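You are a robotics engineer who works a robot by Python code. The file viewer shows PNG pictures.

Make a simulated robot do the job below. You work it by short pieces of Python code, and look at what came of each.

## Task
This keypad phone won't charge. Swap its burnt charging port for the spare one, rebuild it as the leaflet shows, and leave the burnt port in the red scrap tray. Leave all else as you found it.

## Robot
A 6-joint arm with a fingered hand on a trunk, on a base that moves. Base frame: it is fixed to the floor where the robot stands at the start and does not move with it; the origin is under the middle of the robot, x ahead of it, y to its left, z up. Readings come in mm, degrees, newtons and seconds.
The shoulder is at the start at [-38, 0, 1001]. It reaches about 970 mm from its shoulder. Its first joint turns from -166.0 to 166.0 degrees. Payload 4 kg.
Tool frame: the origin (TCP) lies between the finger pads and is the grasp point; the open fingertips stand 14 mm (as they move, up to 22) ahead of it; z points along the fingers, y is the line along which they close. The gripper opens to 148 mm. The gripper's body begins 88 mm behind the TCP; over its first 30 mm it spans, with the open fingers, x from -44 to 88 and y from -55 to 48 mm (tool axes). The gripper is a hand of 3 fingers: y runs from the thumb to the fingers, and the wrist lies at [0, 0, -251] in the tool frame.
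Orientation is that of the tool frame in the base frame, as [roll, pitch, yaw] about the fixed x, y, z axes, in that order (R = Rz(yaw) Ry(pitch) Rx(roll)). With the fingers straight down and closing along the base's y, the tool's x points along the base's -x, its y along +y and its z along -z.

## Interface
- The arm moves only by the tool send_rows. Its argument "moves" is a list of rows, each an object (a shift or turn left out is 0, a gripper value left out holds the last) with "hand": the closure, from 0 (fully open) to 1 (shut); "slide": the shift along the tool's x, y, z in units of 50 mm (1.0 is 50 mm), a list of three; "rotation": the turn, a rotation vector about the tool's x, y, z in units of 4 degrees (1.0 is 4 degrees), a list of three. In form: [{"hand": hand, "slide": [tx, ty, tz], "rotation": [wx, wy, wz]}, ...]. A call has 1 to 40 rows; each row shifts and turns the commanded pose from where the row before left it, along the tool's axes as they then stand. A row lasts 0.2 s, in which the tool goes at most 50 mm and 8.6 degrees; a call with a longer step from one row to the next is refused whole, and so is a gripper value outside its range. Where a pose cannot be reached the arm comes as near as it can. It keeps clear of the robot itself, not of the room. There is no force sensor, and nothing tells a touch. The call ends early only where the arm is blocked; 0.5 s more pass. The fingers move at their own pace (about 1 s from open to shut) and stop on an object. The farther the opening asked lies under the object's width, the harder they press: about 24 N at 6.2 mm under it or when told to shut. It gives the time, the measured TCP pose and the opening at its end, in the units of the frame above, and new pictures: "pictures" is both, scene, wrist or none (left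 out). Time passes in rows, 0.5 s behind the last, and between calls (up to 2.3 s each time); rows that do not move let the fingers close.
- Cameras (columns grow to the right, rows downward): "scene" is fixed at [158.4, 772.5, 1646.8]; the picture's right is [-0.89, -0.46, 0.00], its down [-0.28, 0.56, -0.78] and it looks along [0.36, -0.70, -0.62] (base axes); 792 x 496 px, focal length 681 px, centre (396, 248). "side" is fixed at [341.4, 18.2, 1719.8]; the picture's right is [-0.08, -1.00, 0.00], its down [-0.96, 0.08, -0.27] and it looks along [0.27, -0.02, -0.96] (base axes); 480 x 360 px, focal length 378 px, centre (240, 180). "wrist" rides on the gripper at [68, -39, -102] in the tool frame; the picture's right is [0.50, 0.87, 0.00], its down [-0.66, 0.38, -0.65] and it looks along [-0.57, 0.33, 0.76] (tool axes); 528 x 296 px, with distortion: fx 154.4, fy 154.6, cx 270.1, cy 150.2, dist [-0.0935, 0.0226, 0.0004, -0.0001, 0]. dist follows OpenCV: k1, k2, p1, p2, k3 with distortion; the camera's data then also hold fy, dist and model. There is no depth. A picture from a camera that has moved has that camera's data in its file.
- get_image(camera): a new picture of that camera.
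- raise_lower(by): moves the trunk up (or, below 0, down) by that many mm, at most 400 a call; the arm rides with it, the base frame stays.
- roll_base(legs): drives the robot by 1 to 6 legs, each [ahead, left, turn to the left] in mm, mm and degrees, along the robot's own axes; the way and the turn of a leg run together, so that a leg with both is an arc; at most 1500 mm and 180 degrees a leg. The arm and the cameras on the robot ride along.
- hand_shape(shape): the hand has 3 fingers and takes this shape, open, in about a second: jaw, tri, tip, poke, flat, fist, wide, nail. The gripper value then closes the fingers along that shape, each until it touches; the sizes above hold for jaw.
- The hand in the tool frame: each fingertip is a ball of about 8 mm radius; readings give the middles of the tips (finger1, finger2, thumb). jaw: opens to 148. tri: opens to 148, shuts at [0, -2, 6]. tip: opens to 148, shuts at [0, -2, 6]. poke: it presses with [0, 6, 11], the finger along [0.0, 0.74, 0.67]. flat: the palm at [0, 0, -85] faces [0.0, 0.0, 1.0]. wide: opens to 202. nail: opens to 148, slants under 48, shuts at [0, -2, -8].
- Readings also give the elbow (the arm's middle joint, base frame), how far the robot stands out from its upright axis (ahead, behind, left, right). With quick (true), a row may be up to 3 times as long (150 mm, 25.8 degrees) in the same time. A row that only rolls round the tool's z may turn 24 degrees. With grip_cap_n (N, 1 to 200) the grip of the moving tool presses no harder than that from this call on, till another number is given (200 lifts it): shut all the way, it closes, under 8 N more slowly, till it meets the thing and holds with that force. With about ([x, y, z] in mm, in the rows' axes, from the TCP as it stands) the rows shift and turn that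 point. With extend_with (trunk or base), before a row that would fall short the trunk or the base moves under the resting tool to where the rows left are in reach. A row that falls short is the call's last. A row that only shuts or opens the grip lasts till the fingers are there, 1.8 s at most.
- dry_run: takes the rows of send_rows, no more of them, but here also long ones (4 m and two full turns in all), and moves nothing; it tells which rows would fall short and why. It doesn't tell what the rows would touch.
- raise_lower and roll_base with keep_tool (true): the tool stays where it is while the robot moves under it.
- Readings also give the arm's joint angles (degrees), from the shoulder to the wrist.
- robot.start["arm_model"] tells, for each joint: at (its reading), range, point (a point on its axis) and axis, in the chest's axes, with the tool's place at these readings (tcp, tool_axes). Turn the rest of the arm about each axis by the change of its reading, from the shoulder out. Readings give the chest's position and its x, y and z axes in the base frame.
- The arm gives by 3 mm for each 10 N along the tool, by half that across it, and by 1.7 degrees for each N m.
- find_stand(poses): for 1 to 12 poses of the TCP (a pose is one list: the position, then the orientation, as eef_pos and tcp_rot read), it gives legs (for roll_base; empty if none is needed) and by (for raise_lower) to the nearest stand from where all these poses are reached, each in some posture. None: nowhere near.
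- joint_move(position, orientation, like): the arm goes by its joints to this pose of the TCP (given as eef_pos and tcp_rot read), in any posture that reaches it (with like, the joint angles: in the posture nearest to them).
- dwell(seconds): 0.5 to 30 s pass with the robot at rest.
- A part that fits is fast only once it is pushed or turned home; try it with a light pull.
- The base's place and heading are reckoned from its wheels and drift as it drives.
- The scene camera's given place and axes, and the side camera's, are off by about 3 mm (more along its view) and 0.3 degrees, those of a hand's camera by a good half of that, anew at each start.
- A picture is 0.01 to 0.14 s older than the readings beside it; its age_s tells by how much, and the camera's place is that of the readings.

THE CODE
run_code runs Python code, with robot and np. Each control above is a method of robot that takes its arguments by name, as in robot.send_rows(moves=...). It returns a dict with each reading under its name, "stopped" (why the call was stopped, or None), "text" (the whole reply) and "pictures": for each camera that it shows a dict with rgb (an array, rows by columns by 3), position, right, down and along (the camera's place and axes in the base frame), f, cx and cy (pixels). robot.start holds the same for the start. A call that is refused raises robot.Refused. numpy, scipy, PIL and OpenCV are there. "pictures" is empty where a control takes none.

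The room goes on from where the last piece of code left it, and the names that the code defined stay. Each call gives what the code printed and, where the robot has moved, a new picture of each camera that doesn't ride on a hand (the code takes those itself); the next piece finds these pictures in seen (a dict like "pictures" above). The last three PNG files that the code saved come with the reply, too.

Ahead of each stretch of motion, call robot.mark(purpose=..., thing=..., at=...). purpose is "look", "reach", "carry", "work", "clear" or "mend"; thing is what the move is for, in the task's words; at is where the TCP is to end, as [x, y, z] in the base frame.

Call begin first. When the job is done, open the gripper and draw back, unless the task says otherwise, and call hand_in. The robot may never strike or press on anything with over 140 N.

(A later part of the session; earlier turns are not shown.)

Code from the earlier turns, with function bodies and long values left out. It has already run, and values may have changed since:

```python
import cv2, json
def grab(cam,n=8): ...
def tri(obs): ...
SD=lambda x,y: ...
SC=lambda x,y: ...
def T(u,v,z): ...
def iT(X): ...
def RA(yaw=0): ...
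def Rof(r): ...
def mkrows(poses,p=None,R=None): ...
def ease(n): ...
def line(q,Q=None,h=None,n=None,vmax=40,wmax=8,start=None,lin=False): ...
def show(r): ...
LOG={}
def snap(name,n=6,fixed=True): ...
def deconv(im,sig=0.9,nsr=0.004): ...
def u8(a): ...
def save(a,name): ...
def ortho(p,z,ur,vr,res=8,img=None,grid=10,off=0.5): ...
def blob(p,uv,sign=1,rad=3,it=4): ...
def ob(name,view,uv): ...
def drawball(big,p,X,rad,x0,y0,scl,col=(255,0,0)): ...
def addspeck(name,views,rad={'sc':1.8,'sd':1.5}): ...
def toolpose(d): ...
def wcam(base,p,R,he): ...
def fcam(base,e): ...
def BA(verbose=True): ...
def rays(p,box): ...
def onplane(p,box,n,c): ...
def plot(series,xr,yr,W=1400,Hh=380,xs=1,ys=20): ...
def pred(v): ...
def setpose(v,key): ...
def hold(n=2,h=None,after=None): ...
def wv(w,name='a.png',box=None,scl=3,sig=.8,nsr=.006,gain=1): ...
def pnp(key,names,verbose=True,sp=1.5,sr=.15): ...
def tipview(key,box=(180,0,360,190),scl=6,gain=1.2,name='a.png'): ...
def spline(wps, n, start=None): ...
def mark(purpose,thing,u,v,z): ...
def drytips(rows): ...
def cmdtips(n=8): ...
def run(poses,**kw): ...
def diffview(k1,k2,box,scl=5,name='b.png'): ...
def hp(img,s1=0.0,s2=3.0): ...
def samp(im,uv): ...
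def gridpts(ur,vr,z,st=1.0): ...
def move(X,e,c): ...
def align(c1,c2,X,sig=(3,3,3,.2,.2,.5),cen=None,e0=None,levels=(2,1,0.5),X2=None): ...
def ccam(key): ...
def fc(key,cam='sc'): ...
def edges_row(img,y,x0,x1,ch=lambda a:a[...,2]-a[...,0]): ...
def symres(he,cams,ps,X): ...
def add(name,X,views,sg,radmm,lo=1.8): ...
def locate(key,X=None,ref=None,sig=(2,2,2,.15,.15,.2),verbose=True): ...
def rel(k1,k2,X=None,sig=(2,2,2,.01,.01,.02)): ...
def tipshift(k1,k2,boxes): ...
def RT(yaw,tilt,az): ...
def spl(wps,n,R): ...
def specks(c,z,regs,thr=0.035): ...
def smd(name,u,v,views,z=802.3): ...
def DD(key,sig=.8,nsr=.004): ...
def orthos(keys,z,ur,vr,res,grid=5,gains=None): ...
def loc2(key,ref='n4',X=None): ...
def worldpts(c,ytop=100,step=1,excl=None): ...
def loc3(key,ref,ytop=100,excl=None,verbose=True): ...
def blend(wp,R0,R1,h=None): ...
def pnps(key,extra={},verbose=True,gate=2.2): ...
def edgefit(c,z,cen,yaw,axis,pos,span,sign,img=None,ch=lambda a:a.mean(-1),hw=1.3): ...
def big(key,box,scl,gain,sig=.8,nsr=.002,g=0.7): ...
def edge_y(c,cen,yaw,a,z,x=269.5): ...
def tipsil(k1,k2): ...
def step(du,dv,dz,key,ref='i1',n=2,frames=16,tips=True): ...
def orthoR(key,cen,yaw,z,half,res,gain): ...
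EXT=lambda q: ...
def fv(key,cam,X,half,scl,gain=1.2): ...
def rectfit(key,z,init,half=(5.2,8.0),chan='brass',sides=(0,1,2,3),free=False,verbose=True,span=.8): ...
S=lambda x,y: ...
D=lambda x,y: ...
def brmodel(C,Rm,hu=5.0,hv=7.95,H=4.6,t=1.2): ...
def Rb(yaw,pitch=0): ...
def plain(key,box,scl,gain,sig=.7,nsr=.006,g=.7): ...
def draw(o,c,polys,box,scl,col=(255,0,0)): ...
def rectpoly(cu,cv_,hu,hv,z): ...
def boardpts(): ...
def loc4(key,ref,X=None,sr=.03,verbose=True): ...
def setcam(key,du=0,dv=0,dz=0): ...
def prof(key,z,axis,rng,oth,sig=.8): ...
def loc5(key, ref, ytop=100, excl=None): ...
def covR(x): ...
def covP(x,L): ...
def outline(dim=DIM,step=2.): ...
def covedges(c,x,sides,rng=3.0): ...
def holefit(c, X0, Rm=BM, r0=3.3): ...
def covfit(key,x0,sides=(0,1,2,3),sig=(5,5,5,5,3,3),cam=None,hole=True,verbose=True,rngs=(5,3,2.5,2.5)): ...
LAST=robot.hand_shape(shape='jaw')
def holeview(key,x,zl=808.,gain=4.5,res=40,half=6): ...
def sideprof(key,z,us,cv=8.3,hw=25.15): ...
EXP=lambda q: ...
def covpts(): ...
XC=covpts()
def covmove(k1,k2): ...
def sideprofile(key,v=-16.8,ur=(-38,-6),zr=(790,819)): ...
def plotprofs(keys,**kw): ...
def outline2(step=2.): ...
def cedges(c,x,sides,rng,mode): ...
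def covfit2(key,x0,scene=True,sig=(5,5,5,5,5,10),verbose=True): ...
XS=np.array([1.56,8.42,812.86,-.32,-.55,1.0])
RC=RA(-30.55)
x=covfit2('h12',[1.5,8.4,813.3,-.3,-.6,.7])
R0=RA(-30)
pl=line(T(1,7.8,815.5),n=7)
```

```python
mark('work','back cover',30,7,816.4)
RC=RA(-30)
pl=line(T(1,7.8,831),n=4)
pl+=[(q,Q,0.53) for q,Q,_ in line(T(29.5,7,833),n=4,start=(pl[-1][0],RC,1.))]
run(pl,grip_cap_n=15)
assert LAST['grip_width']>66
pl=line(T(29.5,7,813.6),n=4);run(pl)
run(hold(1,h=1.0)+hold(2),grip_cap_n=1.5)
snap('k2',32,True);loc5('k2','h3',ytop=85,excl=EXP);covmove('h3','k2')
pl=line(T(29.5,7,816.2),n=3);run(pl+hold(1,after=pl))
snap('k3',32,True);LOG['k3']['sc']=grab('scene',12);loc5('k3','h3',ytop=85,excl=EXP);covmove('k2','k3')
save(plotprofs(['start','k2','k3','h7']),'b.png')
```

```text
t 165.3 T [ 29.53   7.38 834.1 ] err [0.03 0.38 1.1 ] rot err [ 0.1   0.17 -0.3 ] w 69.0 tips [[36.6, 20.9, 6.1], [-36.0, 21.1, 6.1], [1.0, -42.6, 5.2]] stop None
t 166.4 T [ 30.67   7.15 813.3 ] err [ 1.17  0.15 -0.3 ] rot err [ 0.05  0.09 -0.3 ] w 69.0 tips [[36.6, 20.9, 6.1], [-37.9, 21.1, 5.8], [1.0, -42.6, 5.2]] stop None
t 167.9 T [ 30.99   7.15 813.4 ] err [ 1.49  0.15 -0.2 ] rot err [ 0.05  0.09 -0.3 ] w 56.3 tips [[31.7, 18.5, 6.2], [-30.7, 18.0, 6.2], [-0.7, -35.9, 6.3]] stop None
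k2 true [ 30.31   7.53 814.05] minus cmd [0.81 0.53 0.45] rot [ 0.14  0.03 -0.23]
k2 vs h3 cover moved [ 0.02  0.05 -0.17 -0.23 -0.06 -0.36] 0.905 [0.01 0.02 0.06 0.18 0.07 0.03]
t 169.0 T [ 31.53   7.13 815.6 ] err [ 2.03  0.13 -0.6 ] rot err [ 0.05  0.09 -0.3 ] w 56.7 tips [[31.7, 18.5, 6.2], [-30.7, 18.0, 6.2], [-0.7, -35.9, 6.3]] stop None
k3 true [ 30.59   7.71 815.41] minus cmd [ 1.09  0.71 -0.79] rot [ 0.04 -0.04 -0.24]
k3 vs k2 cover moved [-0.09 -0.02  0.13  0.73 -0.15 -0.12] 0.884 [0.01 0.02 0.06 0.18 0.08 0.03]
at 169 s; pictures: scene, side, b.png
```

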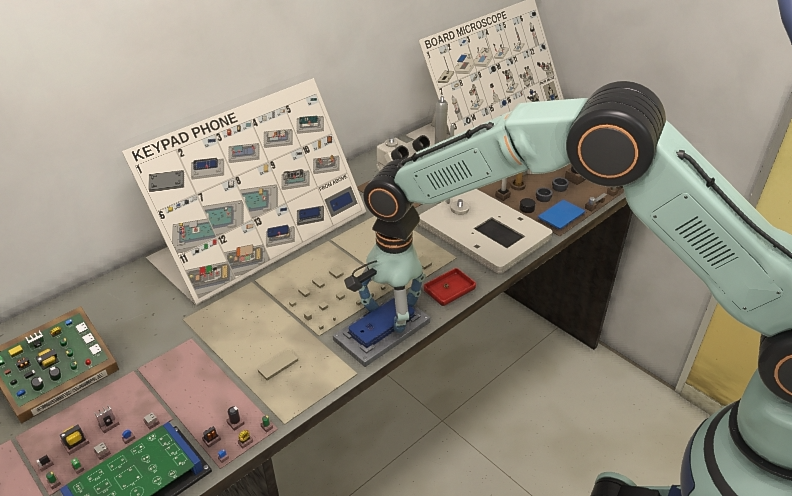

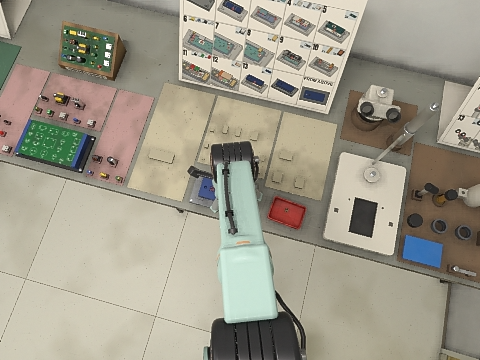

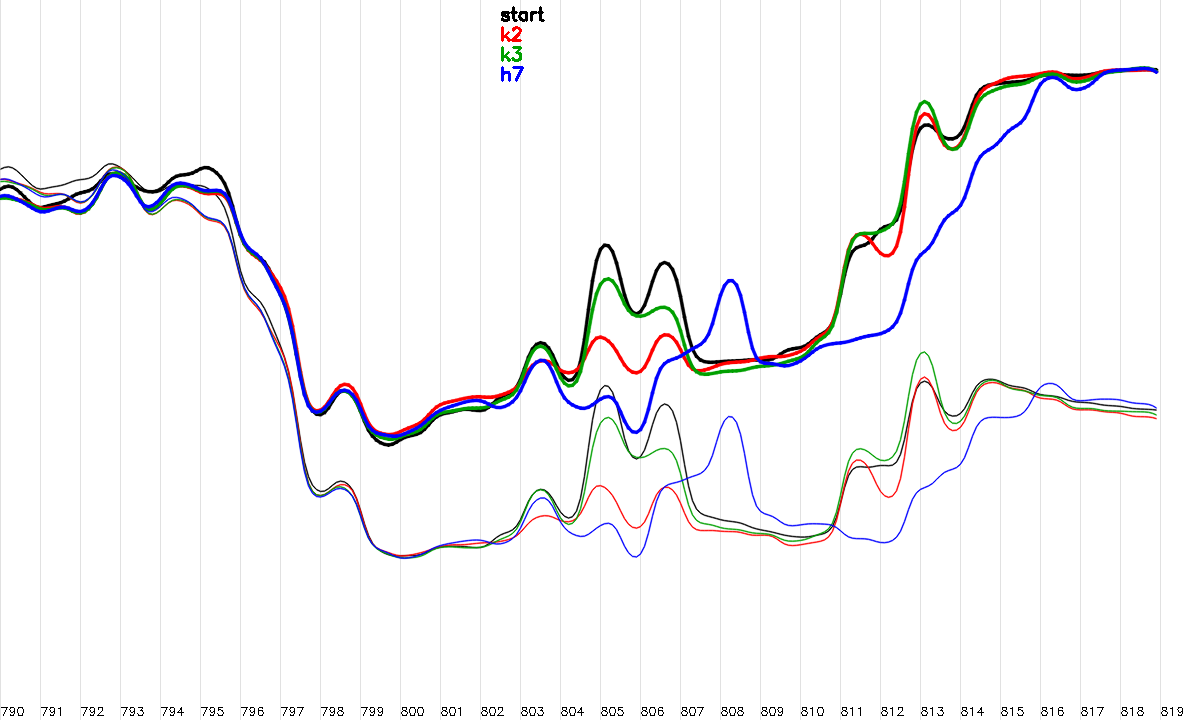

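```python
mark('clear','keypad phone',60,-90,930)
pl=[(T(29.5,7,815.6),RC,0.45)]
run(pl,grip_cap_n=200)
pl=spl([(30,6,850),(40,-25,905),(60,-90,930)],9,RC);pl=[(q,Q,0.45 if i<3 else 0.0) for i,(q,Q,_) in enumerate(pl)]
run(pl+hold(1,after=pl))
snap('end',24,True);LOG['end']['sc']=grab('scene',24);LOG['end']['sd']=grab('side',16)
save(plotprofs(['start','end']),'b.png')
save(np.vstack([np.hstack([fv(k,'sc',T(2,8,806),45,8) for k in ['start','end']]),np.hstack([fv(k,'sc',T(167,20,790),45,8) for k in ['start','end']])]),'a.png')
save(wv(LOG['end']['w'],None,scl=2.5,gain=1.2),'c.png')
```

```text
t 170.2 T [ 30.32   7.24 815.9 ] err [0.82 0.24 0.3 ] rot err [ 0.05  0.09 -0.3 ] w 81.3 tips [[42.2, 23.9, 6.0], [-42.5, 24.6, 6.3], [-0.1, -48.8, 5.7]] stop None
t 172.5 T [ 59.96 -87.82 929.4 ] err [-0.04  2.18 -0.6 ] rot err [ 0.1   0.17 -0.3 ] w 147.9 tips [[70.6, 40.9, 5.7], [-71.2, 41.4, 5.7], [0.1, -81.5, 6.6]] stop None
at 173 s; pictures: scene, side, b.png, a.png, c.png
```

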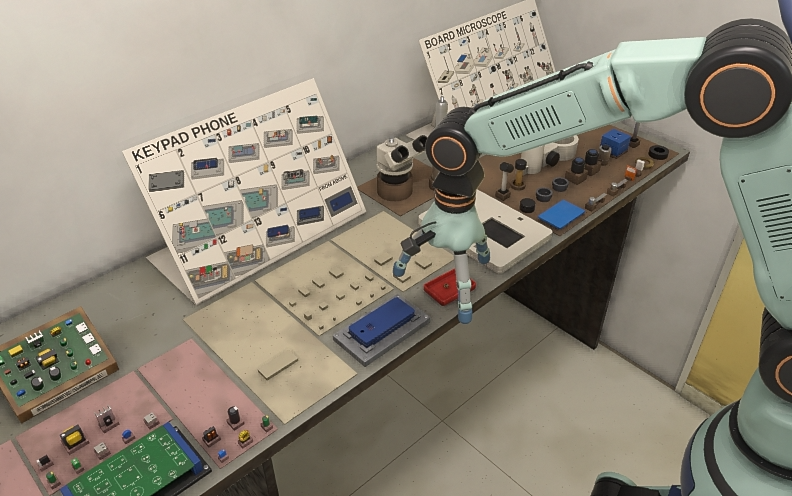

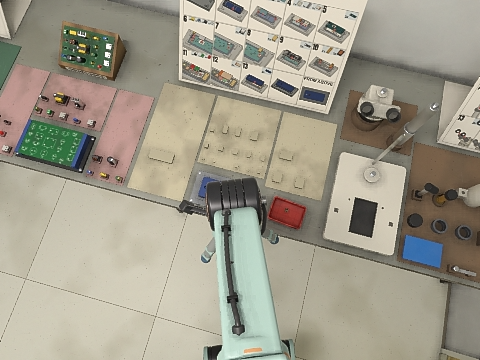

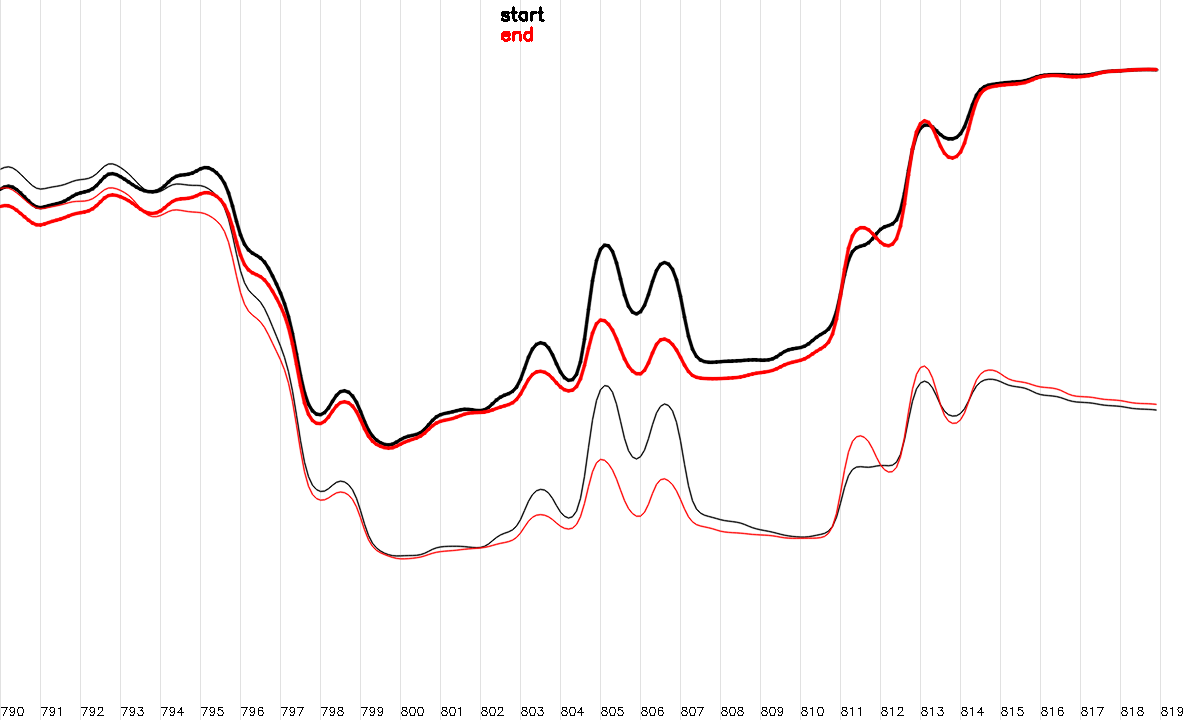

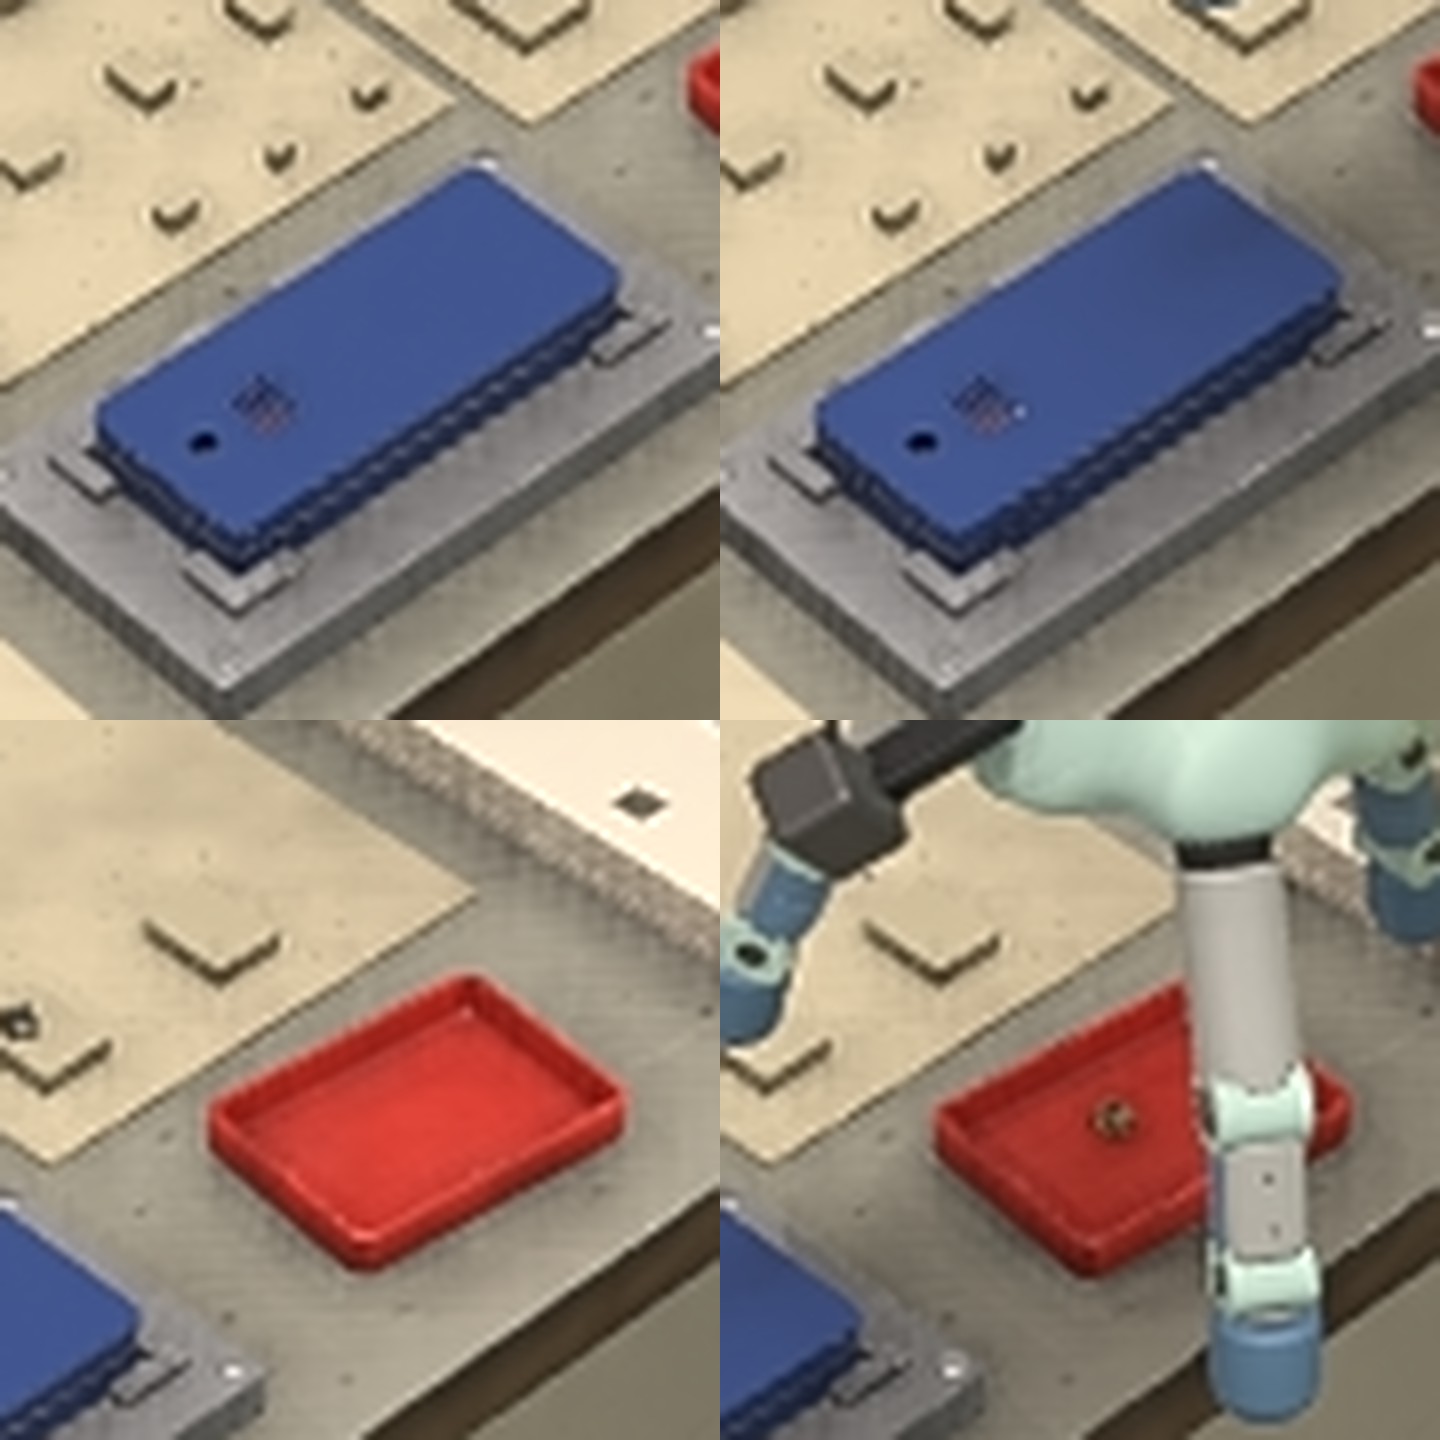

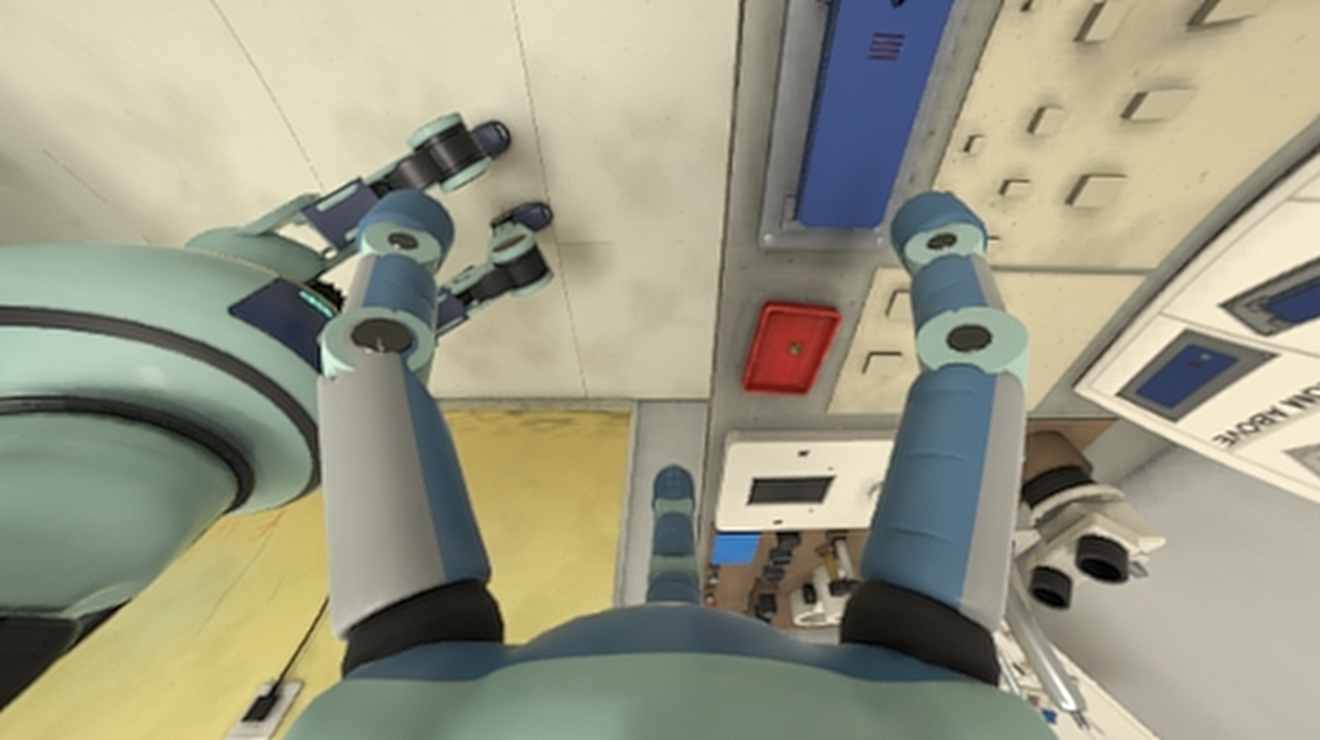

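```python
a=LOG['start']['sc']['avg'];b=LOG['end']['sc']['avg'];b=b*np.median(a/np.maximum(b,1),axis=(0,1))
d=np.abs(a-b).max(2);save(cv2.resize(np.dstack([np.clip(a.mean(2)*.5+d*3,0,255),a.mean(2)*.5,a.mean(2)*.5]),None,fx=2,fy=2),'a.png')
save(plotprofs(['start','end'],ur=(14,48)),'b.png')
e,ncc,sg=align(fc('start'),fc('end'),XC,sig=(2,2,.01,.01,.01,.5),cen=T(2,8.4,813),levels=(1,.6));print(e,ncc)
```

```text
[-0.1   0.    0.    0.01 -0.   -0.27] 0.961
at 173 s; pictures: a.png, b.png
```

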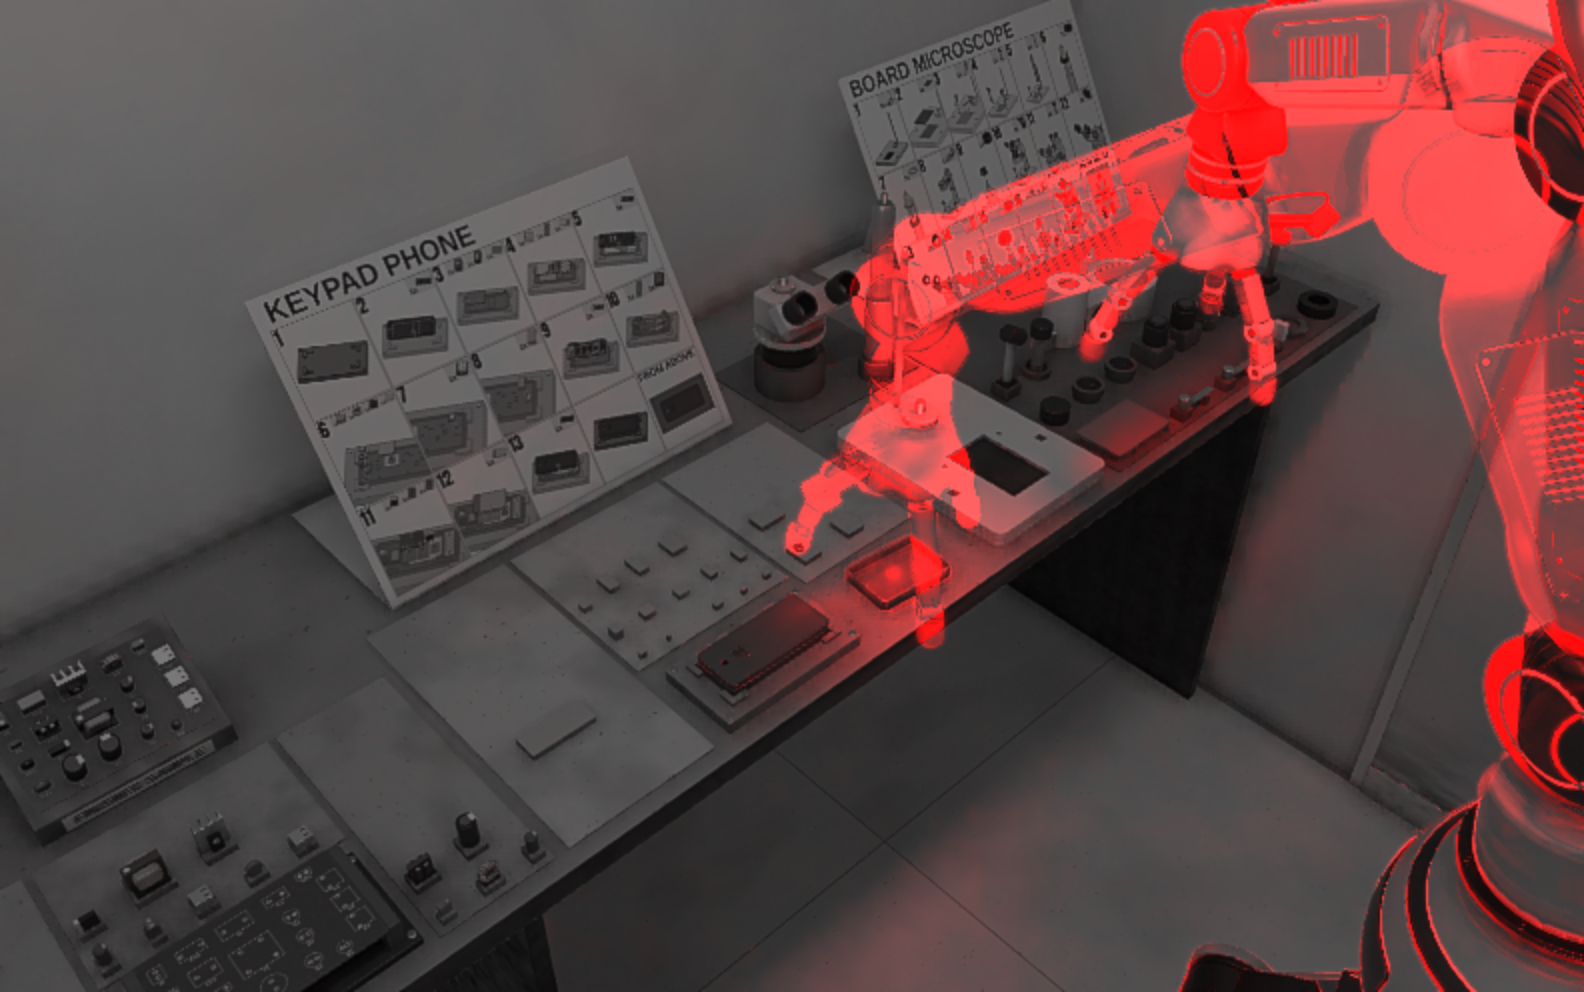

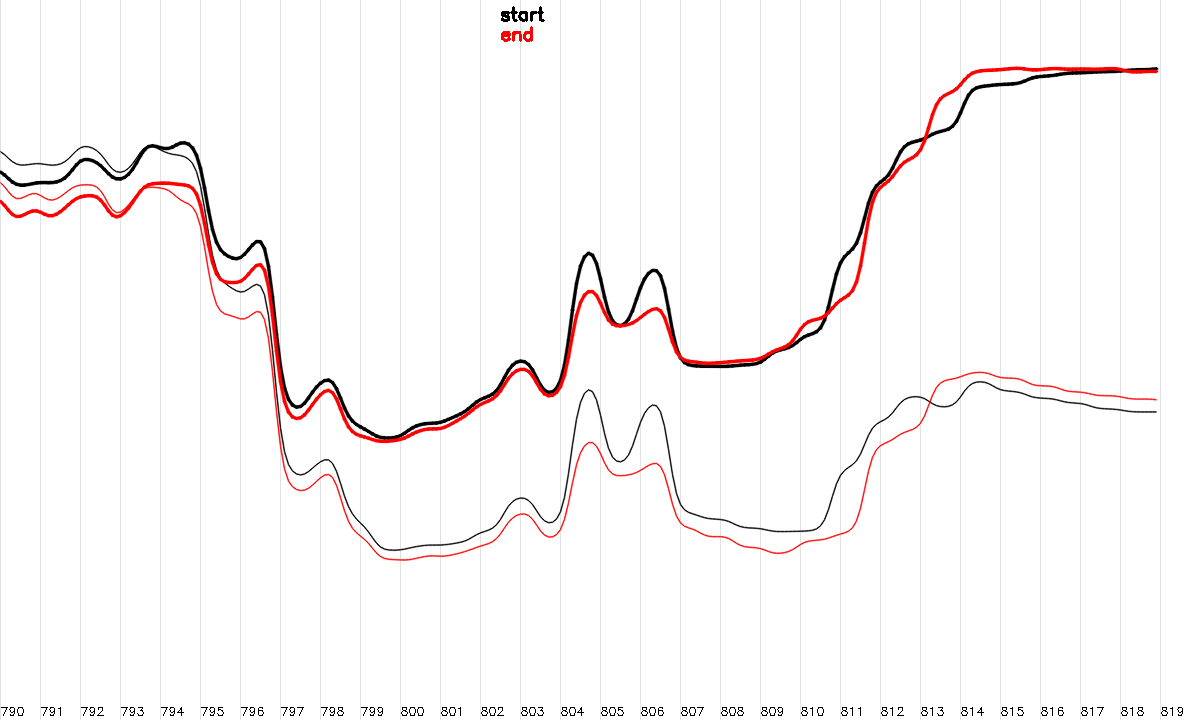

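Request:
hand_in()

```text
Handed in.
```

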